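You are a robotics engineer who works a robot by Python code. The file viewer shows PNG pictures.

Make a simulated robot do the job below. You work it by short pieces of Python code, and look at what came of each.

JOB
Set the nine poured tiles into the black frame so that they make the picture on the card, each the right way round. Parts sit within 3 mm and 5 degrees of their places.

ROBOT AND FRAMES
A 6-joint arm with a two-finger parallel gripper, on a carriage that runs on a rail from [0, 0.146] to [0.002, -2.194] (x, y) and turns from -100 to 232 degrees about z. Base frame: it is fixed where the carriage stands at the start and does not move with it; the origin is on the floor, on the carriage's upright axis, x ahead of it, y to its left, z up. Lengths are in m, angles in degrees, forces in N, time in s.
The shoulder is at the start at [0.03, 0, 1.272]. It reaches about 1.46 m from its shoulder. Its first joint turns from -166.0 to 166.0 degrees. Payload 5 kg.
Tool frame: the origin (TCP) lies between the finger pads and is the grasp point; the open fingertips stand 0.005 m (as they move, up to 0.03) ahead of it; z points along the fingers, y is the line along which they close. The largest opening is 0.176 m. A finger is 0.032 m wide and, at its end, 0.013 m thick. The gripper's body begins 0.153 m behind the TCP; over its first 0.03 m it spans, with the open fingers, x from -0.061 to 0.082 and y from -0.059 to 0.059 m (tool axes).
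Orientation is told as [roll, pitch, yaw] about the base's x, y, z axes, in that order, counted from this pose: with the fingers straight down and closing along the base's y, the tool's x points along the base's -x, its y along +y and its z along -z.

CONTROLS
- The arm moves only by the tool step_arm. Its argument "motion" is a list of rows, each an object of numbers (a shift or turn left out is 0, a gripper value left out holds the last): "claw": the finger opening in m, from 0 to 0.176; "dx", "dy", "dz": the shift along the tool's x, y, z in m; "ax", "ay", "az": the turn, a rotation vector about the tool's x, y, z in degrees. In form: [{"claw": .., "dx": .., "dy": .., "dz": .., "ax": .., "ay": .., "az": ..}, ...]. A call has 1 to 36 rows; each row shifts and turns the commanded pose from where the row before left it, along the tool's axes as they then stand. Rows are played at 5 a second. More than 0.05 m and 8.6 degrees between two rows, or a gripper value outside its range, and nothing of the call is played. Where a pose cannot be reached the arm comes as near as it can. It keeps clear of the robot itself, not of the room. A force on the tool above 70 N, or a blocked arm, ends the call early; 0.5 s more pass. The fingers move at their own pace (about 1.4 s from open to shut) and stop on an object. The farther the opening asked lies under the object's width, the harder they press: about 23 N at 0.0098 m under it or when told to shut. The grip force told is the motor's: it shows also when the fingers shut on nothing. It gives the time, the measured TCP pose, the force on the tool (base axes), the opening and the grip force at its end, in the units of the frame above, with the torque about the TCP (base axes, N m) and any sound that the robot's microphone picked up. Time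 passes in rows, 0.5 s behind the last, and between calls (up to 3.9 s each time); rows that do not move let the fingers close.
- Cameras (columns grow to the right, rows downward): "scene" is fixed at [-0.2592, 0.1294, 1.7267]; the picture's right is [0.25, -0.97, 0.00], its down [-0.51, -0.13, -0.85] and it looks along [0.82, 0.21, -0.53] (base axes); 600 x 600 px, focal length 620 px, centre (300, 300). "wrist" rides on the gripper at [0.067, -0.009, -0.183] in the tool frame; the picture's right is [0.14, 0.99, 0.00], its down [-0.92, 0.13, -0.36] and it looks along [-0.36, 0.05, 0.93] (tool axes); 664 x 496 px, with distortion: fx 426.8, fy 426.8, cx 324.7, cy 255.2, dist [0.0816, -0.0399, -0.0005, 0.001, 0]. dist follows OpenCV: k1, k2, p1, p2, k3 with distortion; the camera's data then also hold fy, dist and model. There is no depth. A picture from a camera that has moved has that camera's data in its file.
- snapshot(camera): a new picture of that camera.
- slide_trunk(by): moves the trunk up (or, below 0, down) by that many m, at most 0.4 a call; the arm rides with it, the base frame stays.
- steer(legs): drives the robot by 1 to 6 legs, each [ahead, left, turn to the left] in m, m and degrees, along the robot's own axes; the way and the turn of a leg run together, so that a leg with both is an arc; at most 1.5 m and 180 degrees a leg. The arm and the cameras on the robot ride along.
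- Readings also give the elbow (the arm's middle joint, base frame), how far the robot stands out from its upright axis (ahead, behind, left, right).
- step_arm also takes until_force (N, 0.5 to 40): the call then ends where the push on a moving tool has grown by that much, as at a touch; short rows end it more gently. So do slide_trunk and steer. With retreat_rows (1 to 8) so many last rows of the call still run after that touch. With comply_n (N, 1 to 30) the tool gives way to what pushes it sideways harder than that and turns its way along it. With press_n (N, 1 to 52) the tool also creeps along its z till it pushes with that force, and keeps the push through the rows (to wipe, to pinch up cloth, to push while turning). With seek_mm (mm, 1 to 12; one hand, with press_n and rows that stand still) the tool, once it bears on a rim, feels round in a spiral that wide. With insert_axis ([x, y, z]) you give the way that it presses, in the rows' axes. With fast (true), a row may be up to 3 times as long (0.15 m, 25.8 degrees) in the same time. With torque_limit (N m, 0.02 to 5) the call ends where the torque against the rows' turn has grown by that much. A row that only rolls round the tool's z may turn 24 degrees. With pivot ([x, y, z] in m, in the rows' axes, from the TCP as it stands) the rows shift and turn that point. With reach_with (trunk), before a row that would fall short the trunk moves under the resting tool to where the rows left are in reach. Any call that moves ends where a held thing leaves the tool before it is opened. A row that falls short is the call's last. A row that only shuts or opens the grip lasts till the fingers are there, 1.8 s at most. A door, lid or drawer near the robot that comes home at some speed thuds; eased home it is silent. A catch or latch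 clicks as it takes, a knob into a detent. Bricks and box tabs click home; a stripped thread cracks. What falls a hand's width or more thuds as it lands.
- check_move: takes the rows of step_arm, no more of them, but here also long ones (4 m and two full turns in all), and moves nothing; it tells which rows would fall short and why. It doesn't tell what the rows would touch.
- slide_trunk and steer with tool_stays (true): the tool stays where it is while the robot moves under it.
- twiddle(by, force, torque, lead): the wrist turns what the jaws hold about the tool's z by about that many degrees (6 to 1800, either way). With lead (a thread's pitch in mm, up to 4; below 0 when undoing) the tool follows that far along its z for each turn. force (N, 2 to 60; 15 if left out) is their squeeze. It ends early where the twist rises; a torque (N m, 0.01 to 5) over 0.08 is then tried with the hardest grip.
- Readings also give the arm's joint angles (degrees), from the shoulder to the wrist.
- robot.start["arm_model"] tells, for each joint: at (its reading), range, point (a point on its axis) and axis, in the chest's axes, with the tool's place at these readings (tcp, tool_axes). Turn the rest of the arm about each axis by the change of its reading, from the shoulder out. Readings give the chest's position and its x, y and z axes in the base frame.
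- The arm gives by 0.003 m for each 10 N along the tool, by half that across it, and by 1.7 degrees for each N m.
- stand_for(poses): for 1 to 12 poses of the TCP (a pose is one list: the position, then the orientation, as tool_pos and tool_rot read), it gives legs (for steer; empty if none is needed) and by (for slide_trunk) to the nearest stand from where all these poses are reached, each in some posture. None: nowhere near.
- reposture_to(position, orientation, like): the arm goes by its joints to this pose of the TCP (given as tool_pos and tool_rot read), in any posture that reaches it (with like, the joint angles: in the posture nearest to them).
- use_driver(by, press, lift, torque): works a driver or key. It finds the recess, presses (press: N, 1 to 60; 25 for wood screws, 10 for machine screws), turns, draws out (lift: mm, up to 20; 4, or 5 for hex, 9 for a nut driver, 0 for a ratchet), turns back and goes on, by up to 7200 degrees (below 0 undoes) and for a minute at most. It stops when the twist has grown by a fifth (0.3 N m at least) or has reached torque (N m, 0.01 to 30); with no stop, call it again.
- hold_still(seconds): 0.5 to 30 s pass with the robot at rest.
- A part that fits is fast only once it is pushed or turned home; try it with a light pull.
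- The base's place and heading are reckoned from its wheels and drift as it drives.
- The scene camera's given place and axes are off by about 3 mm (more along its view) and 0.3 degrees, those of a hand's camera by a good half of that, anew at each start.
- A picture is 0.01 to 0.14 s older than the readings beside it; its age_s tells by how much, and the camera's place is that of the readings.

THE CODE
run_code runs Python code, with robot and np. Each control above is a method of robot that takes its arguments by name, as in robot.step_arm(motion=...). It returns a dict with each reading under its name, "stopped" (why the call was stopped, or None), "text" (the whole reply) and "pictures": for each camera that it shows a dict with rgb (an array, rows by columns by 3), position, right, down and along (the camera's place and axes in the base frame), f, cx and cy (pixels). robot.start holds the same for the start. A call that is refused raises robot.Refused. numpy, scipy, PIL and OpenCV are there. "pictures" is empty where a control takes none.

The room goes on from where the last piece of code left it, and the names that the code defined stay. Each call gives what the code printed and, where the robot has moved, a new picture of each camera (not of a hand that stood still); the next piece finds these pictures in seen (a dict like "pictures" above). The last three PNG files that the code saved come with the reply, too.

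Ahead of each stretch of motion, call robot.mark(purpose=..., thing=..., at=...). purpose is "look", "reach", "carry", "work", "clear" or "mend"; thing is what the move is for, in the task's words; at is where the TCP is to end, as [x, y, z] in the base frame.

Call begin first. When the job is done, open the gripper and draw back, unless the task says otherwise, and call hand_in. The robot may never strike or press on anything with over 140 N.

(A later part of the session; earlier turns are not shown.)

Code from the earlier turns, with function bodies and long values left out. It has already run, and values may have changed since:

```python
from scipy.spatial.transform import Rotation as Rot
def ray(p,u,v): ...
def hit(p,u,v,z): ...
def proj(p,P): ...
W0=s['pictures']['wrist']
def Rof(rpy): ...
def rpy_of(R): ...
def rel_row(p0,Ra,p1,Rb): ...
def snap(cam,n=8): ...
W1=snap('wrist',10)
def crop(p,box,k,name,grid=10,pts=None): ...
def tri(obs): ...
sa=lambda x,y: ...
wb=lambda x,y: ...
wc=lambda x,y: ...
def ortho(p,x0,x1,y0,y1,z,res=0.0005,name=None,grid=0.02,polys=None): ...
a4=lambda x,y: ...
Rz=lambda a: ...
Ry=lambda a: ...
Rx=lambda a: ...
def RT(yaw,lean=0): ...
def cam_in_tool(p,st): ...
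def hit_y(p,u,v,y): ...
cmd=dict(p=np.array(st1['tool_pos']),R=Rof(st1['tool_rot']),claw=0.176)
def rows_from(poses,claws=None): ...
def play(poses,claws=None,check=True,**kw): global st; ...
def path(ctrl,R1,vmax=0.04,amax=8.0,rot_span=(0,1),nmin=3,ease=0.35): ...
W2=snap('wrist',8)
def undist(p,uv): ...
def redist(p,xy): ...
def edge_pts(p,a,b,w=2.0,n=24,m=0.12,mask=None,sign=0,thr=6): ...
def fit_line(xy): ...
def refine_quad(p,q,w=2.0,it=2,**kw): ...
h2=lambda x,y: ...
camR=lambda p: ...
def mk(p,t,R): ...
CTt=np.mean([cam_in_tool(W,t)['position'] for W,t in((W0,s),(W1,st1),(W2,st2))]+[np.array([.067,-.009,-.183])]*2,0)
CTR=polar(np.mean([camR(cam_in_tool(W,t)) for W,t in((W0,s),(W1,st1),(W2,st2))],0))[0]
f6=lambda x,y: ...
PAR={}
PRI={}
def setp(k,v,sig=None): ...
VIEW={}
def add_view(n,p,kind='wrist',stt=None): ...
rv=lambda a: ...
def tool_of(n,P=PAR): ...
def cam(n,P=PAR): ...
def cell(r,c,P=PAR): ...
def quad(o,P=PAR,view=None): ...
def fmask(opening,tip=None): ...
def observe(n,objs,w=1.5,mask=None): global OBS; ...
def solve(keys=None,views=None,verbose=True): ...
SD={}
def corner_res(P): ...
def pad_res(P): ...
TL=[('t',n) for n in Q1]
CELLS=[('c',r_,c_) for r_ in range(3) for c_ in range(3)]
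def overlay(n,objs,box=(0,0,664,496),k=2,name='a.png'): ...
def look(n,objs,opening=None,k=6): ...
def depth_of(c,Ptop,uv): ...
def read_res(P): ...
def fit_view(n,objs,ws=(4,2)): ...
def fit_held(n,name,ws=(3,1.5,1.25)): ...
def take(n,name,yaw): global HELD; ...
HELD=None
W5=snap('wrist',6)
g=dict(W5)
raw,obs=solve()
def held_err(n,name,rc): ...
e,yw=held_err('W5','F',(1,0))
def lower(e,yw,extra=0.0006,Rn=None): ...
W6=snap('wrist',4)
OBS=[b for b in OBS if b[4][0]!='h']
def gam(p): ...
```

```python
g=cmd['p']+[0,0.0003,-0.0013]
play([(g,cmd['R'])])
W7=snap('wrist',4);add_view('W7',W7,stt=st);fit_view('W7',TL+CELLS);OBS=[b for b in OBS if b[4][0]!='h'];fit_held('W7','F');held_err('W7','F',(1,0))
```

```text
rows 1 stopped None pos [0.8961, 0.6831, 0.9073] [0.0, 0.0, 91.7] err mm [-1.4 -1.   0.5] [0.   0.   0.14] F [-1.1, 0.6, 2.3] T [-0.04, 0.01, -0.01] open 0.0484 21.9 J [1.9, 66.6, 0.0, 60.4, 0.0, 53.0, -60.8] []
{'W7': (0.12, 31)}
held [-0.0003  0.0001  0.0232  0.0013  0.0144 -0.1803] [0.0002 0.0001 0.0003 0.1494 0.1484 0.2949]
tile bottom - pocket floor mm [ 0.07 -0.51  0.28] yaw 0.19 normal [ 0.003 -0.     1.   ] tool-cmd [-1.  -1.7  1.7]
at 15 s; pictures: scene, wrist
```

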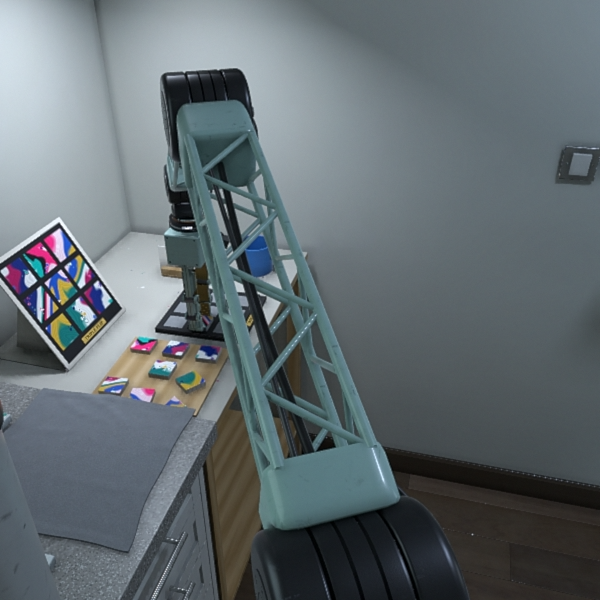

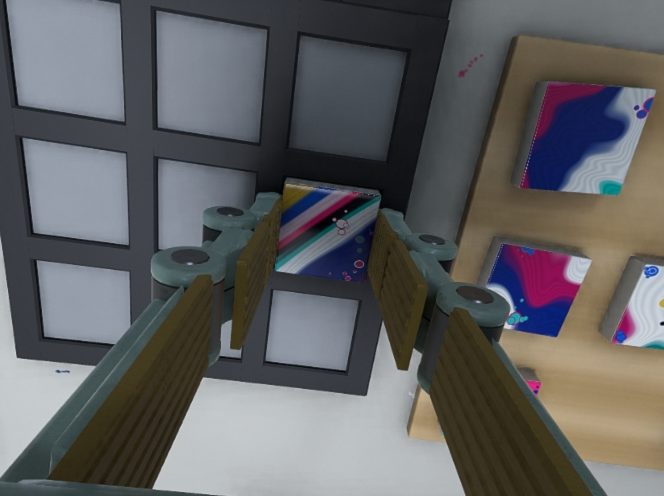

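```python
m=PAR['mount'];CC=mk(W0,CTt+m[:3],rv(m[3:])@CTR)
def hit_x(p,u,v,x):
    r=ray(p,u,v);return p['position']+r*(x-p['position'][0])/r[0]
for uv in[(203,215),(229,212),(256,217),(151,263),(190,257),(226,266),(457,247),(431,239),(509,305),(473,293)]:print(uv,hit_x(CC,*uv,0.016))
c1=cam('W1');cs=cam('S1');c2=cam('W2')
print('cloth corner',tri([(cs,sa(775,937)),(c1,(394,184))]))
print('counter corner',tri([(cs,(216,421)),(c1,(370,140))]))
for uv in[(193,408),(150,402),(100,394),(43,388)]:print('cloth edge S',hit(cs,*uv,0.915))
for uv in[(215,421),(20,386)]:print('counter edge S',hit(cs,*uv,0.91))
for xy in[(700,0),(865,122),(1050,300),(1245,468)]:print('cloth edge W',hit(c1,*wb(*xy),0.915),hit(c1,*wb(*xy),0.861))
crop(gam(W1),(340,110,480,260),8,'a.png')
crop(gam(W2),(70,0,230,70),8,'b.png')
crop(gam(W2),(380,0,664,70),5,'c.png')
```

```text
(203, 215) [ 0.016  -0.0503 -0.0232]
(229, 212) [ 0.016  -0.0421 -0.0145]
(256, 217) [ 0.016  -0.0309 -0.0162]
(151, 263) [ 0.016  -0.0513 -0.0725]
(190, 257) [ 0.016  -0.043  -0.0649]
(226, 266) [ 0.016  -0.0317 -0.068 ]
(457, 247) [ 0.016   0.0514 -0.0194]
(431, 239) [ 0.016   0.0422 -0.0133]
(509, 305) [ 0.016   0.0525 -0.069 ]
(473, 293) [ 0.016   0.0435 -0.0637]
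cloth corner (array([0.567 , 0.5548, 0.9171]), [array([0., 0.]), array([0., 0.])])
counter corner (array([0.5507, 0.5058, 0.9104]), [array([0.3, 0. ]), array([0.5, 0.3])])
cloth edge S [0.5691 0.5605 0.915 ]
cloth edge S [0.5644 0.6491 0.915 ]
cloth edge S [0.5617 0.7564 0.915 ]
cloth edge S [0.5498 0.8775 0.915 ]
counter edge S [0.5505 0.5085 0.91  ]
counter edge S [0.5487 0.9314 0.91  ]
cloth edge W [0.5676 0.564  0.915 ] [0.5705 0.5789 0.861 ]
cloth edge W [0.5633 0.6105 0.915 ] [0.5657 0.6309 0.861 ]
cloth edge W [0.5652 0.672  0.915 ] [0.5679 0.6997 0.861 ]
cloth edge W [0.5642 0.7366 0.915 ] [0.5668 0.7719 0.861 ]
at 15 s; pictures: a.png, b.png, c.png
```

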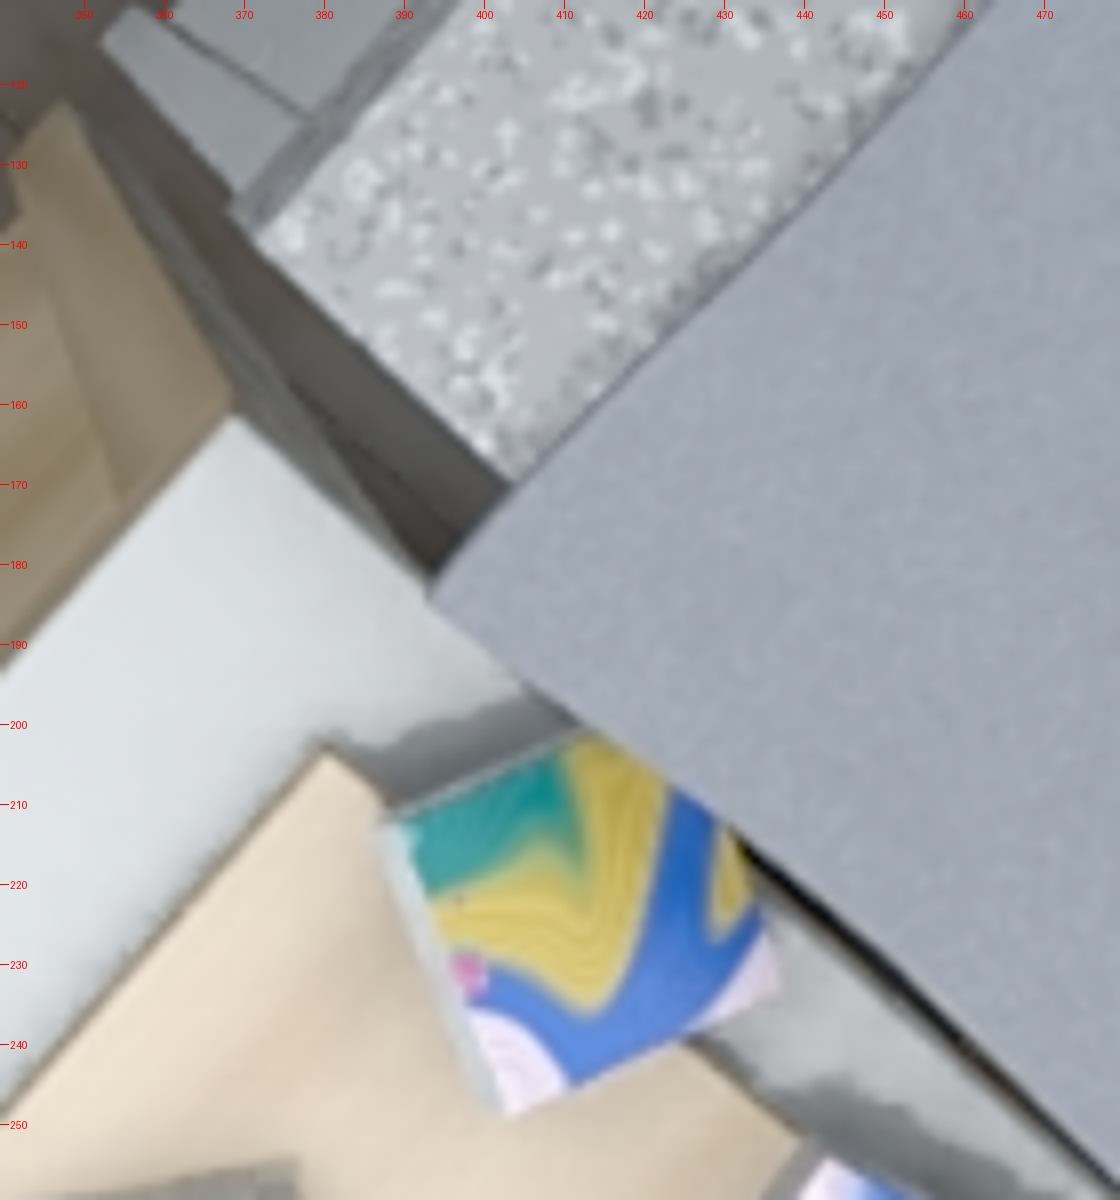

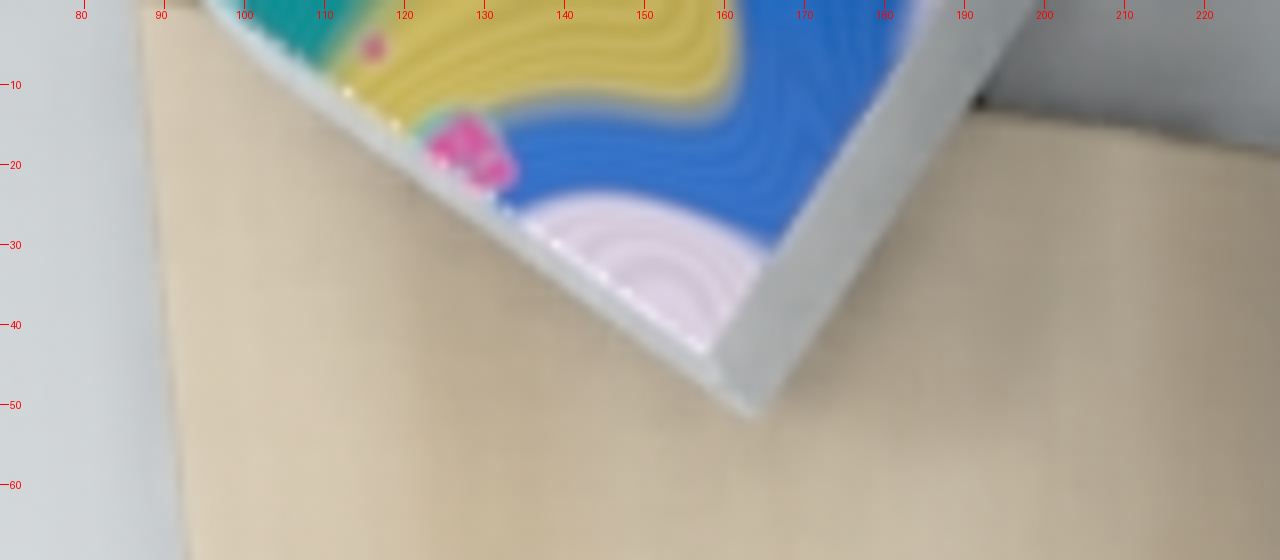

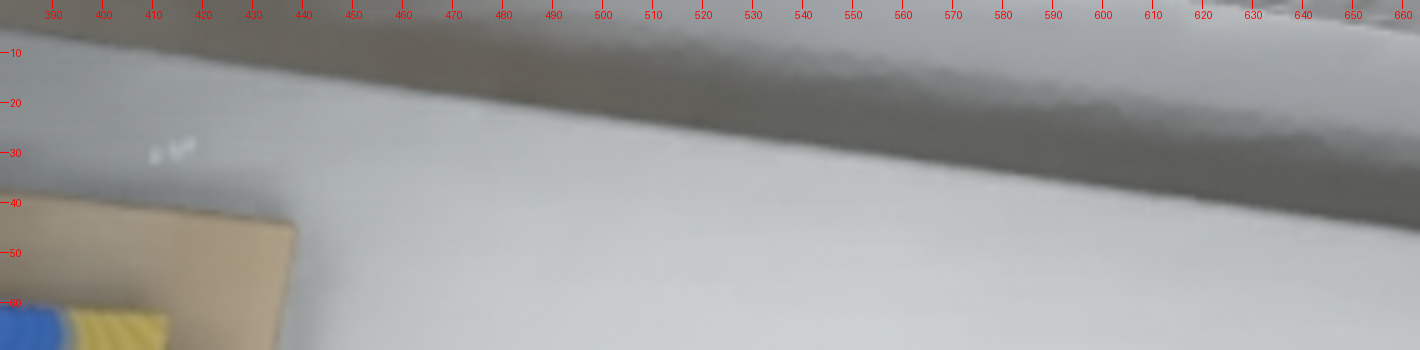

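```python
setp('tG',[0.588,0.612,-25,0.883,0,-20],np.array([.02,.02,20,.02,20,20]))
g8=lambda x,y:(340+x/8-.5,110+y/8-.5)
def g_res(P):
    Q=quad(('t','G'),P)
    return np.r_[(proj(c1,Q[[2,3,0]])-[g8(398,822),g8(512,1117),g8(787,985)]).ravel(),proj(c2,Q[3])-(70+707/8-.5,357/8-.5),proj(cs,Q[3])-sa(625,846)]/0.6
EXTRA=[pad_res,read_res,g_res]
solve(['tG'],['W2'],False);print(PAR['tG'])
for w in(2,1.25):
    for n in('W1','W2'):observe(n,[('t','G')],w)
    OBS=[b for b in OBS if not(b[4]==('t','G') and b[2]==0)]
    solve(['tG'],['W1','W2'],False);print(PAR['tG'],SD['tG'])
print(quad(('t','G')))
setp('setz',[PAR['frame'][3]-PAR['frame'][6]+0.0122],np.array([.001]))
SET=[]
def put(name,rc):
    global HELD,OBS
    setp('s'+name,[*cell(*rc)[:2],PAR['frame'][2]],np.array([.001,.001,1.0]));SET.append(('s',name));CELLS.remove(('c',)+rc);HELD=None
    OBS=[b for b in OBS if b[4][0]!='h'];PAR.pop('h'+name);WHERE[name]=rc
WHERE={}
def grasp_pose(name,yaw,lean,h):
    R=RT(yaw,lean);return quad(('t',name)).mean(0)-R[:,2]*h,R
robot.mark(purpose="clear",thing="striped tile",at=[float(x) for x in cmd['p']+[0,0,0.015]])
play([(cmd['p'],cmd['R']),(cmd['p']+[0,0,0.015],cmd['R'])],[0.058,None]);put('F',(1,0))
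BIAS=np.array([-0.0011,-0.0008,-0.0003])
gp,gR=grasp_pose('I',PAR['tI'][2]+90,5,0.023)
robot.mark(purpose="reach",thing="blue, yellow and white tile",at=[float(x) for x in gp])
hov=gp+[0,0,0.022]-BIAS
play(path([cmd['p']+[0,0,0.05],hov+[0.01,0,0.05],hov],gR,vmax=0.04,ease=0.4))
NV=[8]
def view(k=5):
    n='W%d'%NV[0];NV[0]+=1;add_view(n,snap('wrist',k),stt=st);fit_view(n,TL+CELLS+SET);return n
n=view();t,R=tool_of(n);print('to grasp',(gp-t)*1000,Rot.from_matrix(gR@R.T).as_rotvec(degrees=True))
overlay(n,TL+CELLS+SET+[('t','G')])
```

```text
[  0.587    0.6151 -28.48     0.88     9.2833 -17.1652]
[  0.5869   0.6151 -28.6792   0.88     9.6326 -16.2075] [0.0002 0.0002 0.5238 0.0009 2.2047 1.425 ]
[  0.5869   0.6151 -28.601    0.8802   9.2655 -16.282 ] [0.0002 0.0002 0.5187 0.0009 2.2105 1.4023]
[[0.5772 0.647  0.8772]
 [0.5566 0.6049 0.8698]
 [0.5966 0.5831 0.8831]
 [0.6171 0.6252 0.8905]]
rows 2 stopped None pos [0.8973, 0.6831, 0.9215] [-0.2, 0.0, 91.7] err mm [-0.2 -1.  -0.3] [ 0.01 -0.2   0.14] F [0.3, 1.0, -0.9] T [0.01, 0.04, 0.01] open 0.0581 0.1 J [1.8, 65.6, 0.0, 60.9, -0.2, 53.4, -60.6] []
rows 15 stopped None pos [0.6277, 0.7681, 0.9267] [-0.3, -4.7, 95.2] err mm [-2.5 -1.8 -0.6] [-0.27 -0.32  0.03] F [0.6, 0.0, -0.5] T [0.0, 0.06, 0.0] open 0.0581 0.1 J [-11.1, 52.8, 0.0, 94.1, 7.0, 30.3, -57.1] []
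{'W8': (0.29, 16)}
to grasp [  0.8248   0.7005 -22.6328] [0.2613 0.2322 0.0324]
at 20 s; pictures: scene, wrist, a.png
```

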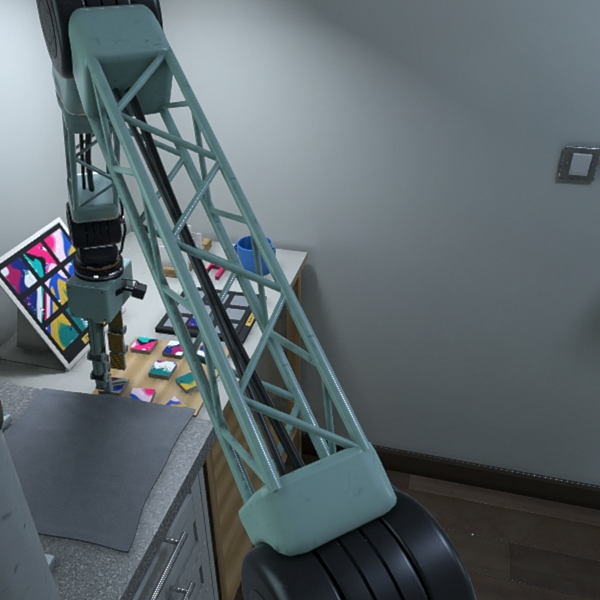

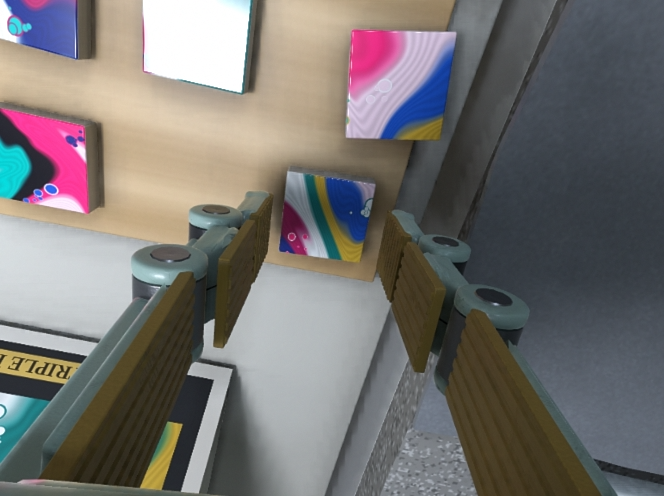

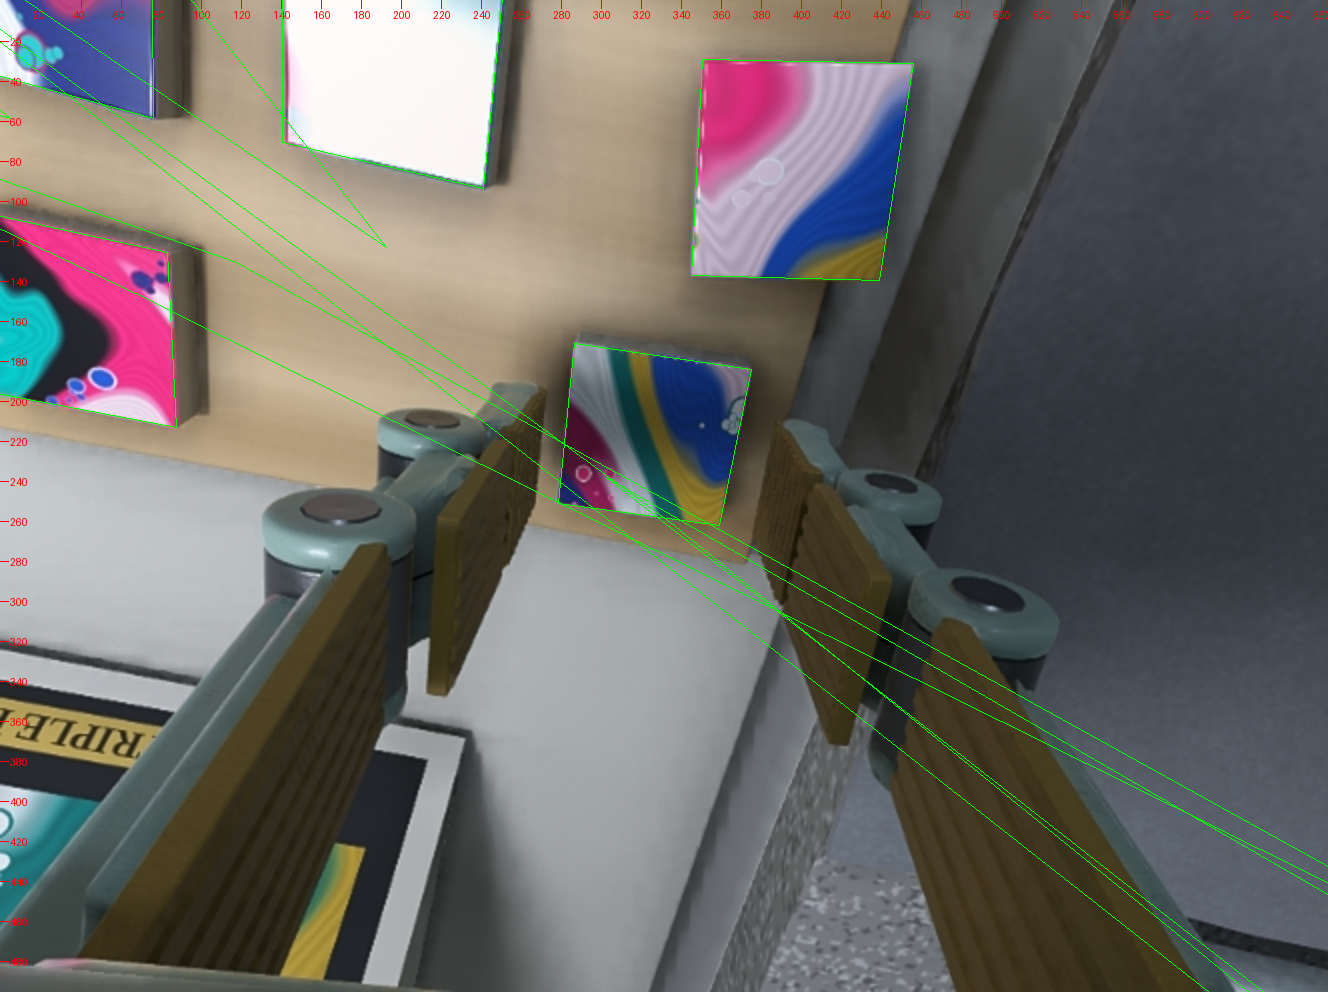

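```python
def proj(p,P):
    P=np.asarray(P,float);d=P-np.array(p['position'])
    z=np.maximum(d@np.array(p['along']),1e-3);x=d@np.array(p['right'])/z;y=d@np.array(p['down'])/z
    if 'dist' in p:
        k1,k2,p1,p2,k3=p['dist'];r2=np.minimum(x*x+y*y,1.3);f=1+k1*r2+k2*r2*r2+k3*r2**3
        xc,yc=np.clip(x,-2,2),np.clip(y,-2,2)
        x,y=x*f+2*p1*xc*yc+p2*(r2+2*xc*xc),y*f+p1*(r2+2*yc*yc)+2*p2*xc*yc
    return np.stack([p['cx']+p['f']*x,p['cy']+p.get('fy',p['f'])*y],-1)
fit_view(n,TL+CELLS+SET)
def grip(n,name,gp,gR,yaw):
    t,R=tool_of(n);g=cmd['p']+gp-t;Rg=rv(0.7*Rot.from_matrix(gR@R.T).as_rotvec(degrees=True))@cmd['R'];h=cmd['p'][2]-g[2]
    play([(g+[0,0,0.55*h],Rg),(g+[0,0,0.17*h],Rg),(g,Rg),(g,Rg)],[None,None,None,0.037])
    assert 0.046<st['opening']<0.050 and st['finger_force']>15,'bad grip'
    TL.remove(('t',name));n=view(3);TL.append(('t',name));take(n,name,yaw);fit_held(n,name);drop_h();return n
def drop_h():
    global OBS
    OBS=[b for b in OBS if b[4][0]!='h']
def carry(name,rc,yaw0,yaw1,lean,thing,up=0.08,clear=0.013):
    R1=RT(yaw1,lean);end=cell(*rc)+[0,0,0.0122-PAR['frame'][6]]-R1@PAR['h'+name][:3];hov=end+[0,0,clear]-BIAS
    robot.mark(purpose="carry",thing=thing,at=[float(x) for x in end])
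    play(path([cmd['p']+[0,0,up],hov+[0,0,0.06],hov],lambda a:RT(yaw0+(yaw1-yaw0)*a,lean),vmax=0.04,amax=8.4,rot_span=(0.05,0.98),ease=0.3))
    n=view();fit_held(n,name);r=held_err(n,name,rc);drop_h();overlay(n,TL+CELLS+SET+[('h',name)]);return (n,)+r
n=grip(n,'I',gp,gR,PAR['tI'][2]+90)
n,e,yw=carry('I',(1,2),PAR['tI'][2]+90,PAR['frame'][2],5,"blue, yellow and white tile")
```

```text
{'W8': (0.29, 16)}
rows 4 stopped None pos [0.6299, 0.7693, 0.9056] [0.2, -5.0, 95.1] err mm [-1.1 -1.3  0.9] [-0.2   0.04 -0.05] F [0.9, -0.5, -0.1] T [0.01, 0.0, -0.01] open 0.0483 22.4 J [-10.8, 54.5, 0.0, 93.6, 8.2, 29.2, -58.6] []
{'W9': (0.36, 12)}
held [-0.0005 -0.0002  0.0229  0.0084  0.003   0.0528] [0.0001 0.0001 0.0003 0.1493 0.1455 0.2781]
rows 20 stopped None pos [1.0223, 0.6864, 0.9208] [-0.5, -4.8, 1.8] err mm [-0.3 -1.6 -0.5] [-0.5   0.18  0.04] F [0.5, 0.1, -0.8] T [-0.04, 0.07, 0.02] open 0.0483 22.7 J [4.2, 77.8, 0.0, 31.3, -2.8, 66.7, 27.9] []
{'W10': (0.09, 18)}
held [-0.0005 -0.      0.0227 -0.0012 -0.044  -0.1033] [0.0001 0.0001 0.0003 0.1494 0.1458 0.2915]
tile bottom - pocket floor mm [ 0.53 -1.47 14.35] yaw 0.09 normal [0.002 0.012 1.   ] tool-cmd [-0.5 -2.1  0.7]
at 26 s; pictures: scene, wrist, a.png
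```

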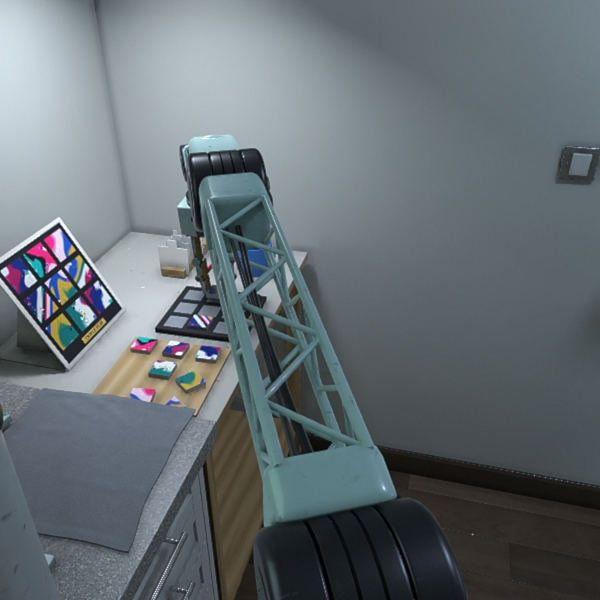

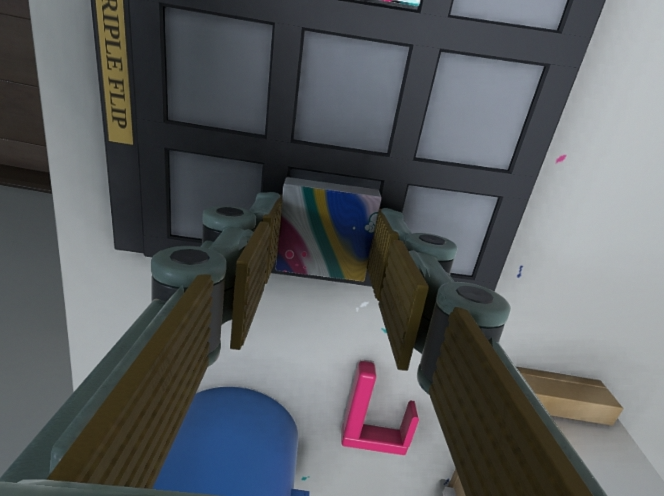

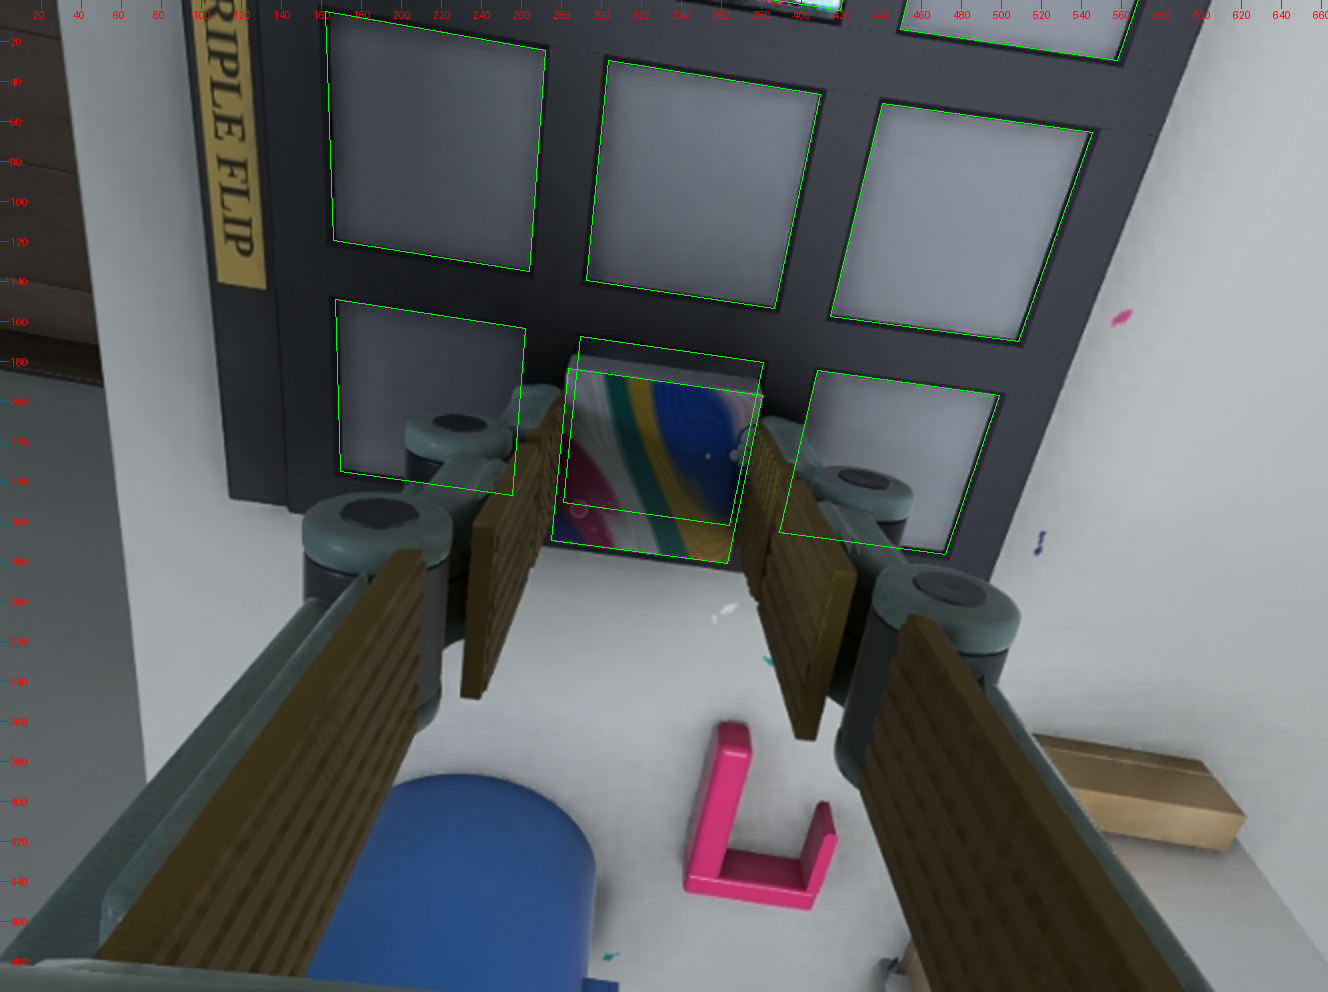

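```python
def seat(name,rc,e,yw,extra=0.0012,Rn=None):
    lower(e,yw*0.7,extra,Rn);n=view(4);fit_held(n,name);r=held_err(n,name,rc);drop_h()
    crop(gam(VIEW[n]['p']),(200,130,470,330),5,'a.png');return (n,)+r
n,e,yw=seat('I',(1,2),e,yw)
```

```text
rows 4 stopped None pos [1.0225, 0.6873, 0.9084] [-0.1, -5.1, 1.8] err mm [ 0.4 -2.2  2.7] [-0.1  -0.1   0.14] F [0.1, -0.7, 3.4] T [0.14, -0.01, -0.02] open 0.0483 22.6 J [4.2, 78.5, 0.0, 31.3, -2.6, 65.8, 27.8] []
{'W11': (0.07, 17)}
held [-0.0005 -0.0001  0.0227  0.0032 -0.0415 -0.1428] [0.0001 0.0001 0.0003 0.1494 0.1459 0.2888]
tile bottom - pocket floor mm [0.19 0.2  0.86] yaw 0.19 normal [-0.002  0.006  1.   ] tool-cmd [-0.4 -2.   2.7]
at 27 s; pictures: scene, wrist, a.png
```

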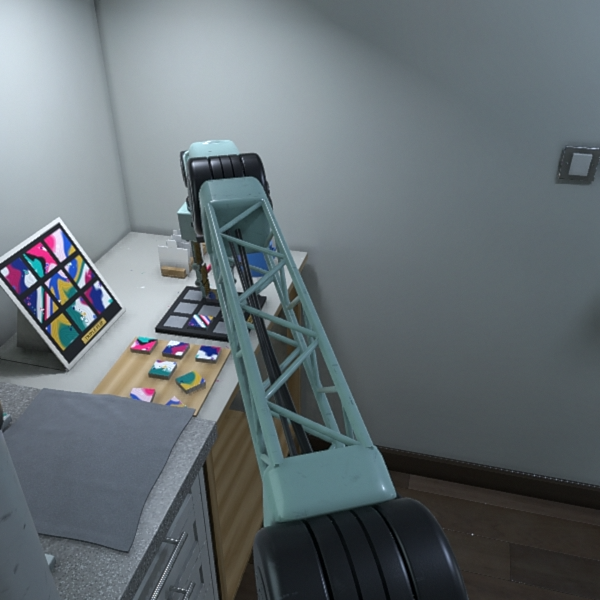

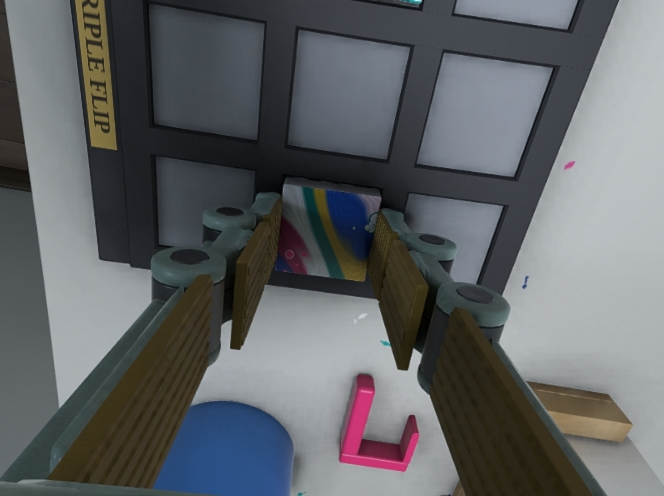

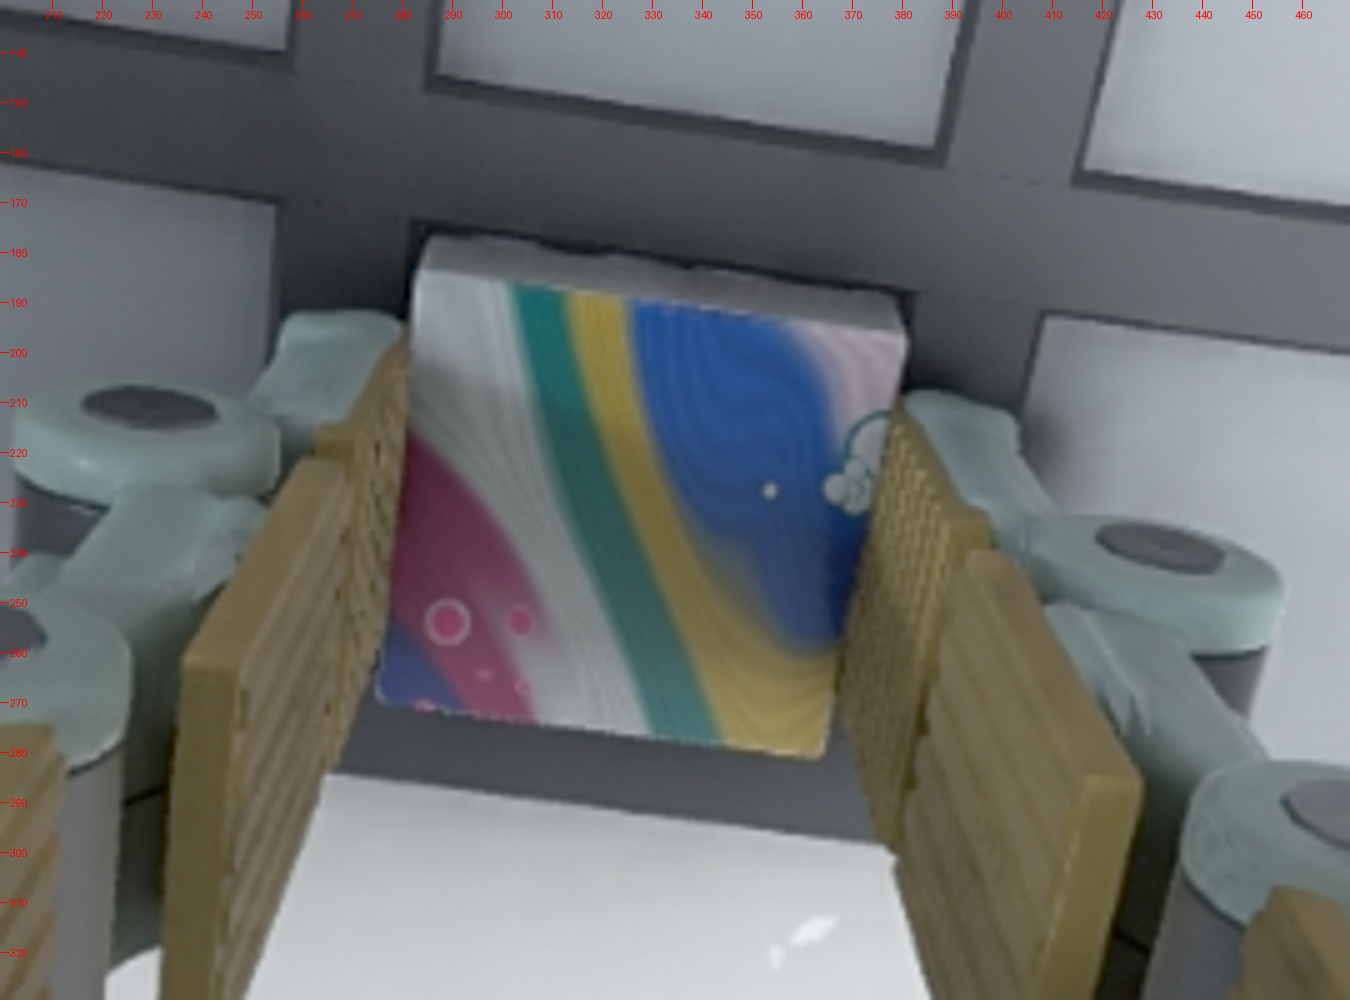

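```python
def release(name,rc,thing,op=0.058):
    robot.mark(purpose="clear",thing=thing,at=[float(x) for x in cmd['p']+[0,0,0.017]])
    play([(cmd['p'],cmd['R']),(cmd['p']+[0,0,0.017],cmd['R'])],[op,None]);put(name,rc)
def go_next(name,rc,thing,nxt,yaw0,yaw1,lean0,lean1,h,thing1,op=0.058):
    """let go, rise and flow on to a hover over the next tile"""
    robot.mark(purpose="clear",thing=thing,at=[float(x) for x in st['tool_pos']])
    play([(cmd['p'],cmd['R'])],[op]);put(name,rc)
    gp,gR=grasp_pose(nxt,yaw1,lean1,h)
    robot.mark(purpose="reach",thing=thing1,at=[float(x) for x in gp])
    hov=gp+[0,0,0.022]-BIAS;p0=cmd['p'].copy();first=[(p0+[0,0,0.005],cmd['R']),(p0+[0,0,0.015],cmd['R'])]
    cmd['p']=first[-1][0]
    try: ps=path([cmd['p']+[0,0,0.04],hov+[0,0,0.04],hov],lambda a:RT(yaw0+(yaw1-yaw0)*a,lean0+(lean1-lean0)*a),vmax=0.04,ease=0.25)
    finally: cmd['p']=p0
    play(first+ps,[None,None,None]+[0.058]*(len(ps)-1))
    n=view();t,R=tool_of(n);print('to grasp',(gp-t)*1000,Rot.from_matrix(gR@R.T).as_rotvec(degrees=True))
    overlay(n,TL+CELLS+SET);return n,gp,gR
FY=PAR['frame'][2]
n,gp,gR=go_next('I',(1,2),"blue, yellow and white tile",'B',FY,PAR['tB'][2],5,0,0.023,"maroon and navy tile")
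```

```text
rows 1 stopped None pos [1.0223, 0.6879, 0.9064] [-0.1, -5.0, 1.8] err mm [ 0.2 -1.6  0.7] [-0.1  -0.    0.14] F [0.9, 0.0, 2.0] T [0.01, 0.03, -0.04] open 0.058 0.1 J [4.2, 78.6, 0.0, 31.4, -2.5, 65.7, 27.7] []
rows 14 stopped None pos [0.784, 0.6977, 0.9282] [-0.2, -0.2, -0.9] err mm [-0.4 -0.2  0.8] [-0.2  -0.2   0.26] F [-0.4, -0.2, 0.8] T [0.01, -0.01, 0.0] open 0.058 0.1 J [-2.6, 58.4, 0.0, 78.5, -0.3, 43.1, 36.6] []
{'W12': (0.18, 33)}
to grasp [ -0.3971  -0.4464 -22.1973] [ 0.175   0.18   -0.1668]
at 32 s; pictures: scene, wrist, a.png
```

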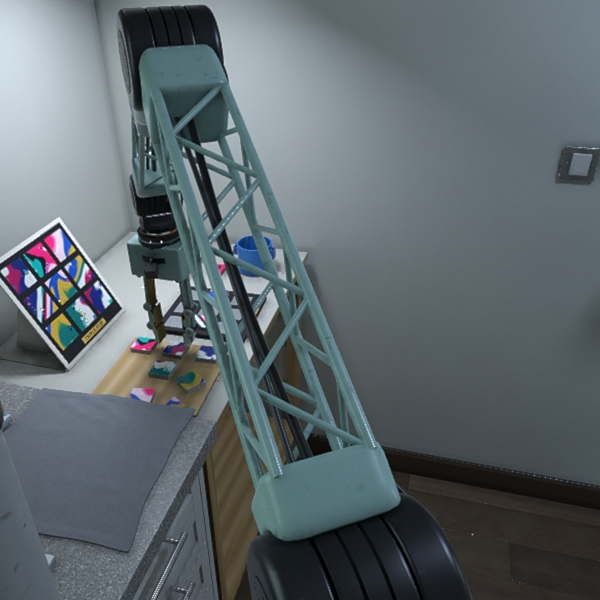

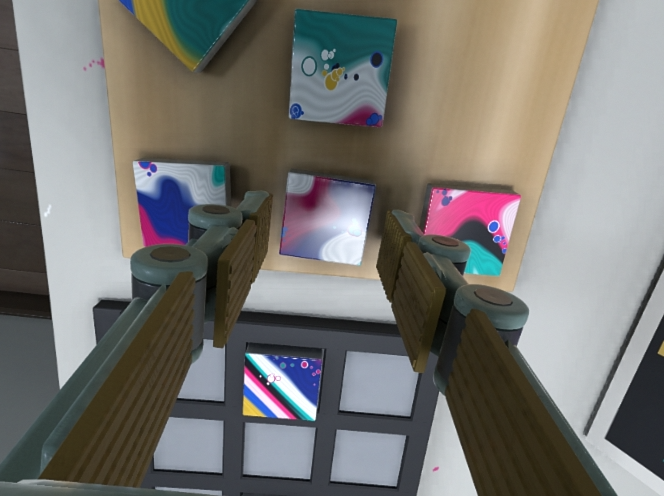

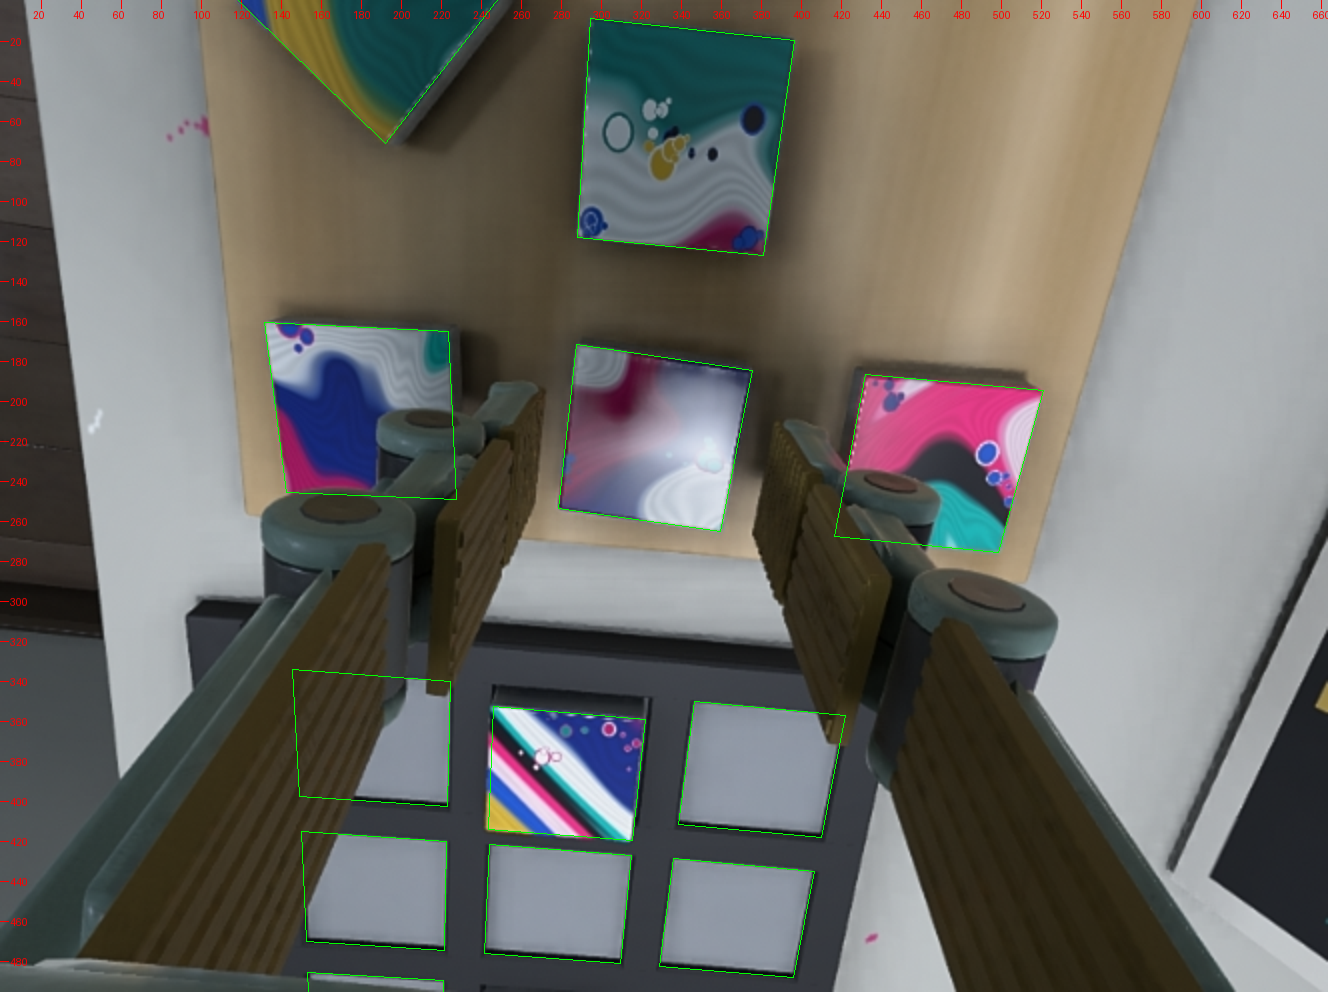

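```python
n=grip(n,'B',gp,gR,PAR['tB'][2])
BIAS=np.array([-0.0009,-0.0008,0.0])
n,e,yw=carry('B',(0,0),PAR['tB'][2],FY-90,0,"maroon and navy tile",up=0.06)
import time;t0=time.time()
observe(n,[('h','B')],1.25,mask=np.zeros((496,664),np.uint8));solve();print(time.time()-t0,PAR['mount'],PAR['frame'],PAR['tile'],PAR['setz'],PAR['sF'][:2]-cell(1,0)[:2])
e,yw=held_err(n,'B',(0,0));drop_h()
```

```text
rows 4 stopped None pos [0.7843, 0.6957, 0.904] [-0.4, 0.1, -1.5] err mm [ 0.3 -1.7 -1.2] [-0.52 -0.02 -0.22] F [0.3, 0.9, 0.3] T [0.01, 0.0, 0.03] open 0.0481 22.9 J [-2.5, 59.9, 0.0, 78.5, -0.2, 41.8, 37.0] []
{'W13': (0.22, 25)}
held [ 0.0005 -0.0003  0.0222  0.0074 -0.0094  0.1009] [0.0001 0.0001 0.0003 0.1494 0.1469 0.2883]
rows 15 stopped None pos [0.8961, 0.7468, 0.9207] [0.1, 0.1, -88.1] err mm [ 0.5 -0.7  0.3] [ 0.1  -0.1   0.18] F [-0.1, 0.5, -0.6] T [0.02, 0.02, -0.01] open 0.0481 22.7 J [-1.1, 69.5, 0.0, 51.7, 0.0, 58.6, 122.1] []
{'W14': (0.12, 23)}
held [ 0.0005 -0.      0.022   0.0018 -0.0347  0.0897] [0.0001 0.0001 0.0003 0.1494 0.1468 0.2643]
tile bottom - pocket floor mm [ 2.39 -0.33 12.8 ] yaw 0.33 normal [-0.008 -0.001  1.   ] tool-cmd [ 1.1 -1.2 -0.6]
{'W1': (0.09, 71), 'W2': (0.15, 51), 'S1': (0.18, 59), 'W3': (0.2, 25), 'W4': (0.17, 19), 'W5': (0.1, 32), 'W6': (0.1, 31), 'W7': (0.1, 31), 'W8': (0.24, 16), 'W9': (0.35, 12), 'W10': (0.08, 18), 'W11': (0.08, 17), 'W12': (0.15, 33), 'W13': (0.15, 25), 'W14': (0.12, 27)}
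13.4379563331604 [ 0.0011 -0.0001  0.0003  0.1804 -0.0051 -0.126 ] [0.9601 0.6852 1.7454 0.8745 0.0639 0.0493 0.002 ] [0.8818 0.0475 0.012 ] [0.8853] [-0.     -0.0005]
tile bottom - pocket floor mm [ 2.36 -0.27 13.14] yaw 0.35 normal [-0.008 -0.001  1.   ] tool-cmd [ 1.1 -1.5 -0.7]
at 37 s; pictures: scene, wrist, a.png
```

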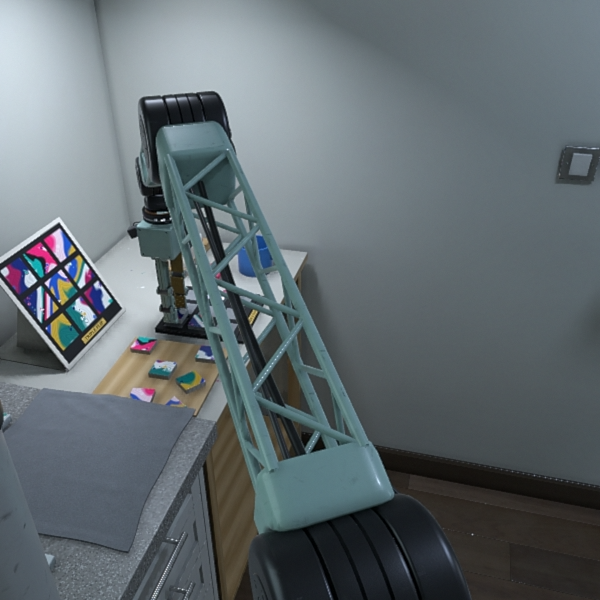

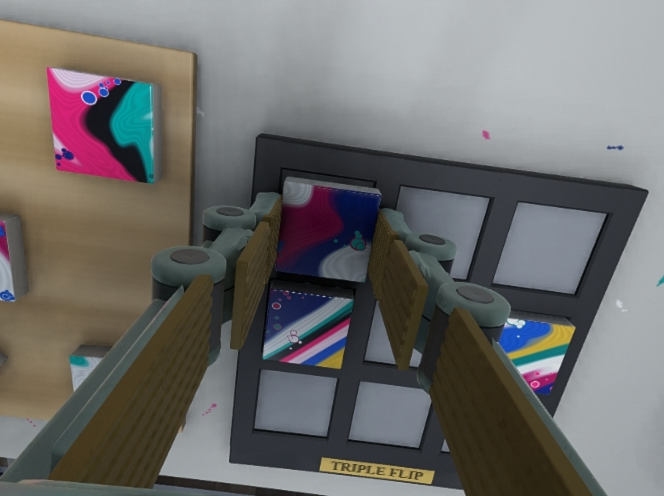

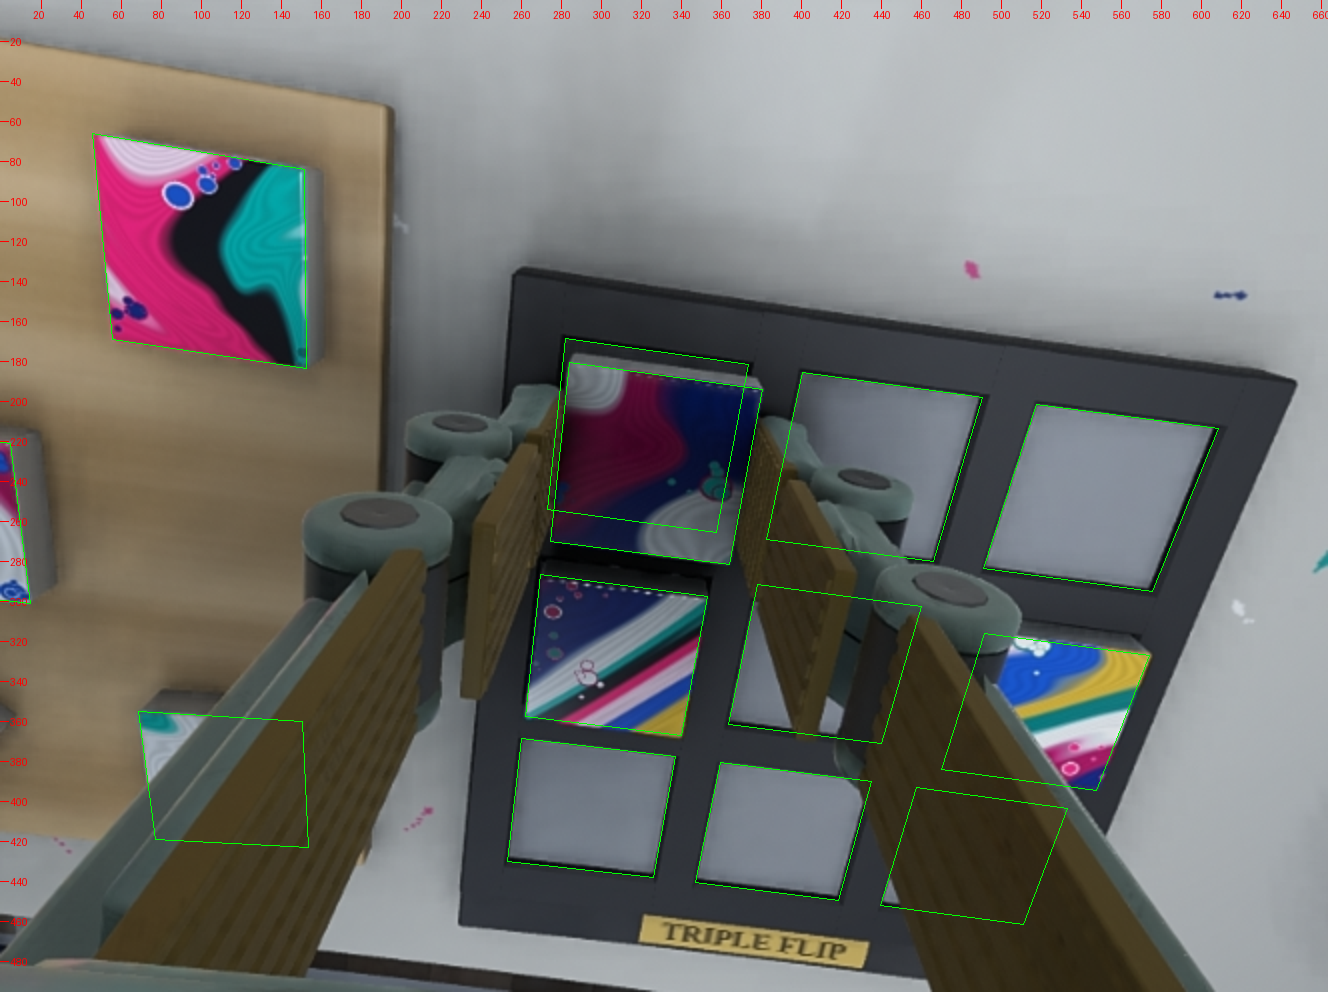

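```python
n,e,yw=seat('B',(0,0),e,yw,extra=0.0003)
```

```text
rows 4 stopped None pos [0.8929, 0.7467, 0.9076] [-0.2, 0.1, -88.6] err mm [-0.3 -1.1  0.6] [ 0.09  0.2  -0.07] F [1.6, 0.5, -0.2] T [0.13, -0.1, 0.04] open 0.0481 22.1 J [-1.2, 70.0, 0.0, 51.9, 0.2, 58.1, 122.5] []
{'W15': (0.11, 22)}
held [ 0.0008 -0.0001  0.0221  0.006  -0.0017  0.1015] [0.0001 0.0001 0.0003 0.1494 0.1469 0.2685]
tile bottom - pocket floor mm [-0.78 -0.16  0.85] yaw -0.13 normal [-0.002 -0.001  1.   ] tool-cmd [ 0.5 -1.6  0.5]
at 38 s; pictures: scene, wrist, a.png
```

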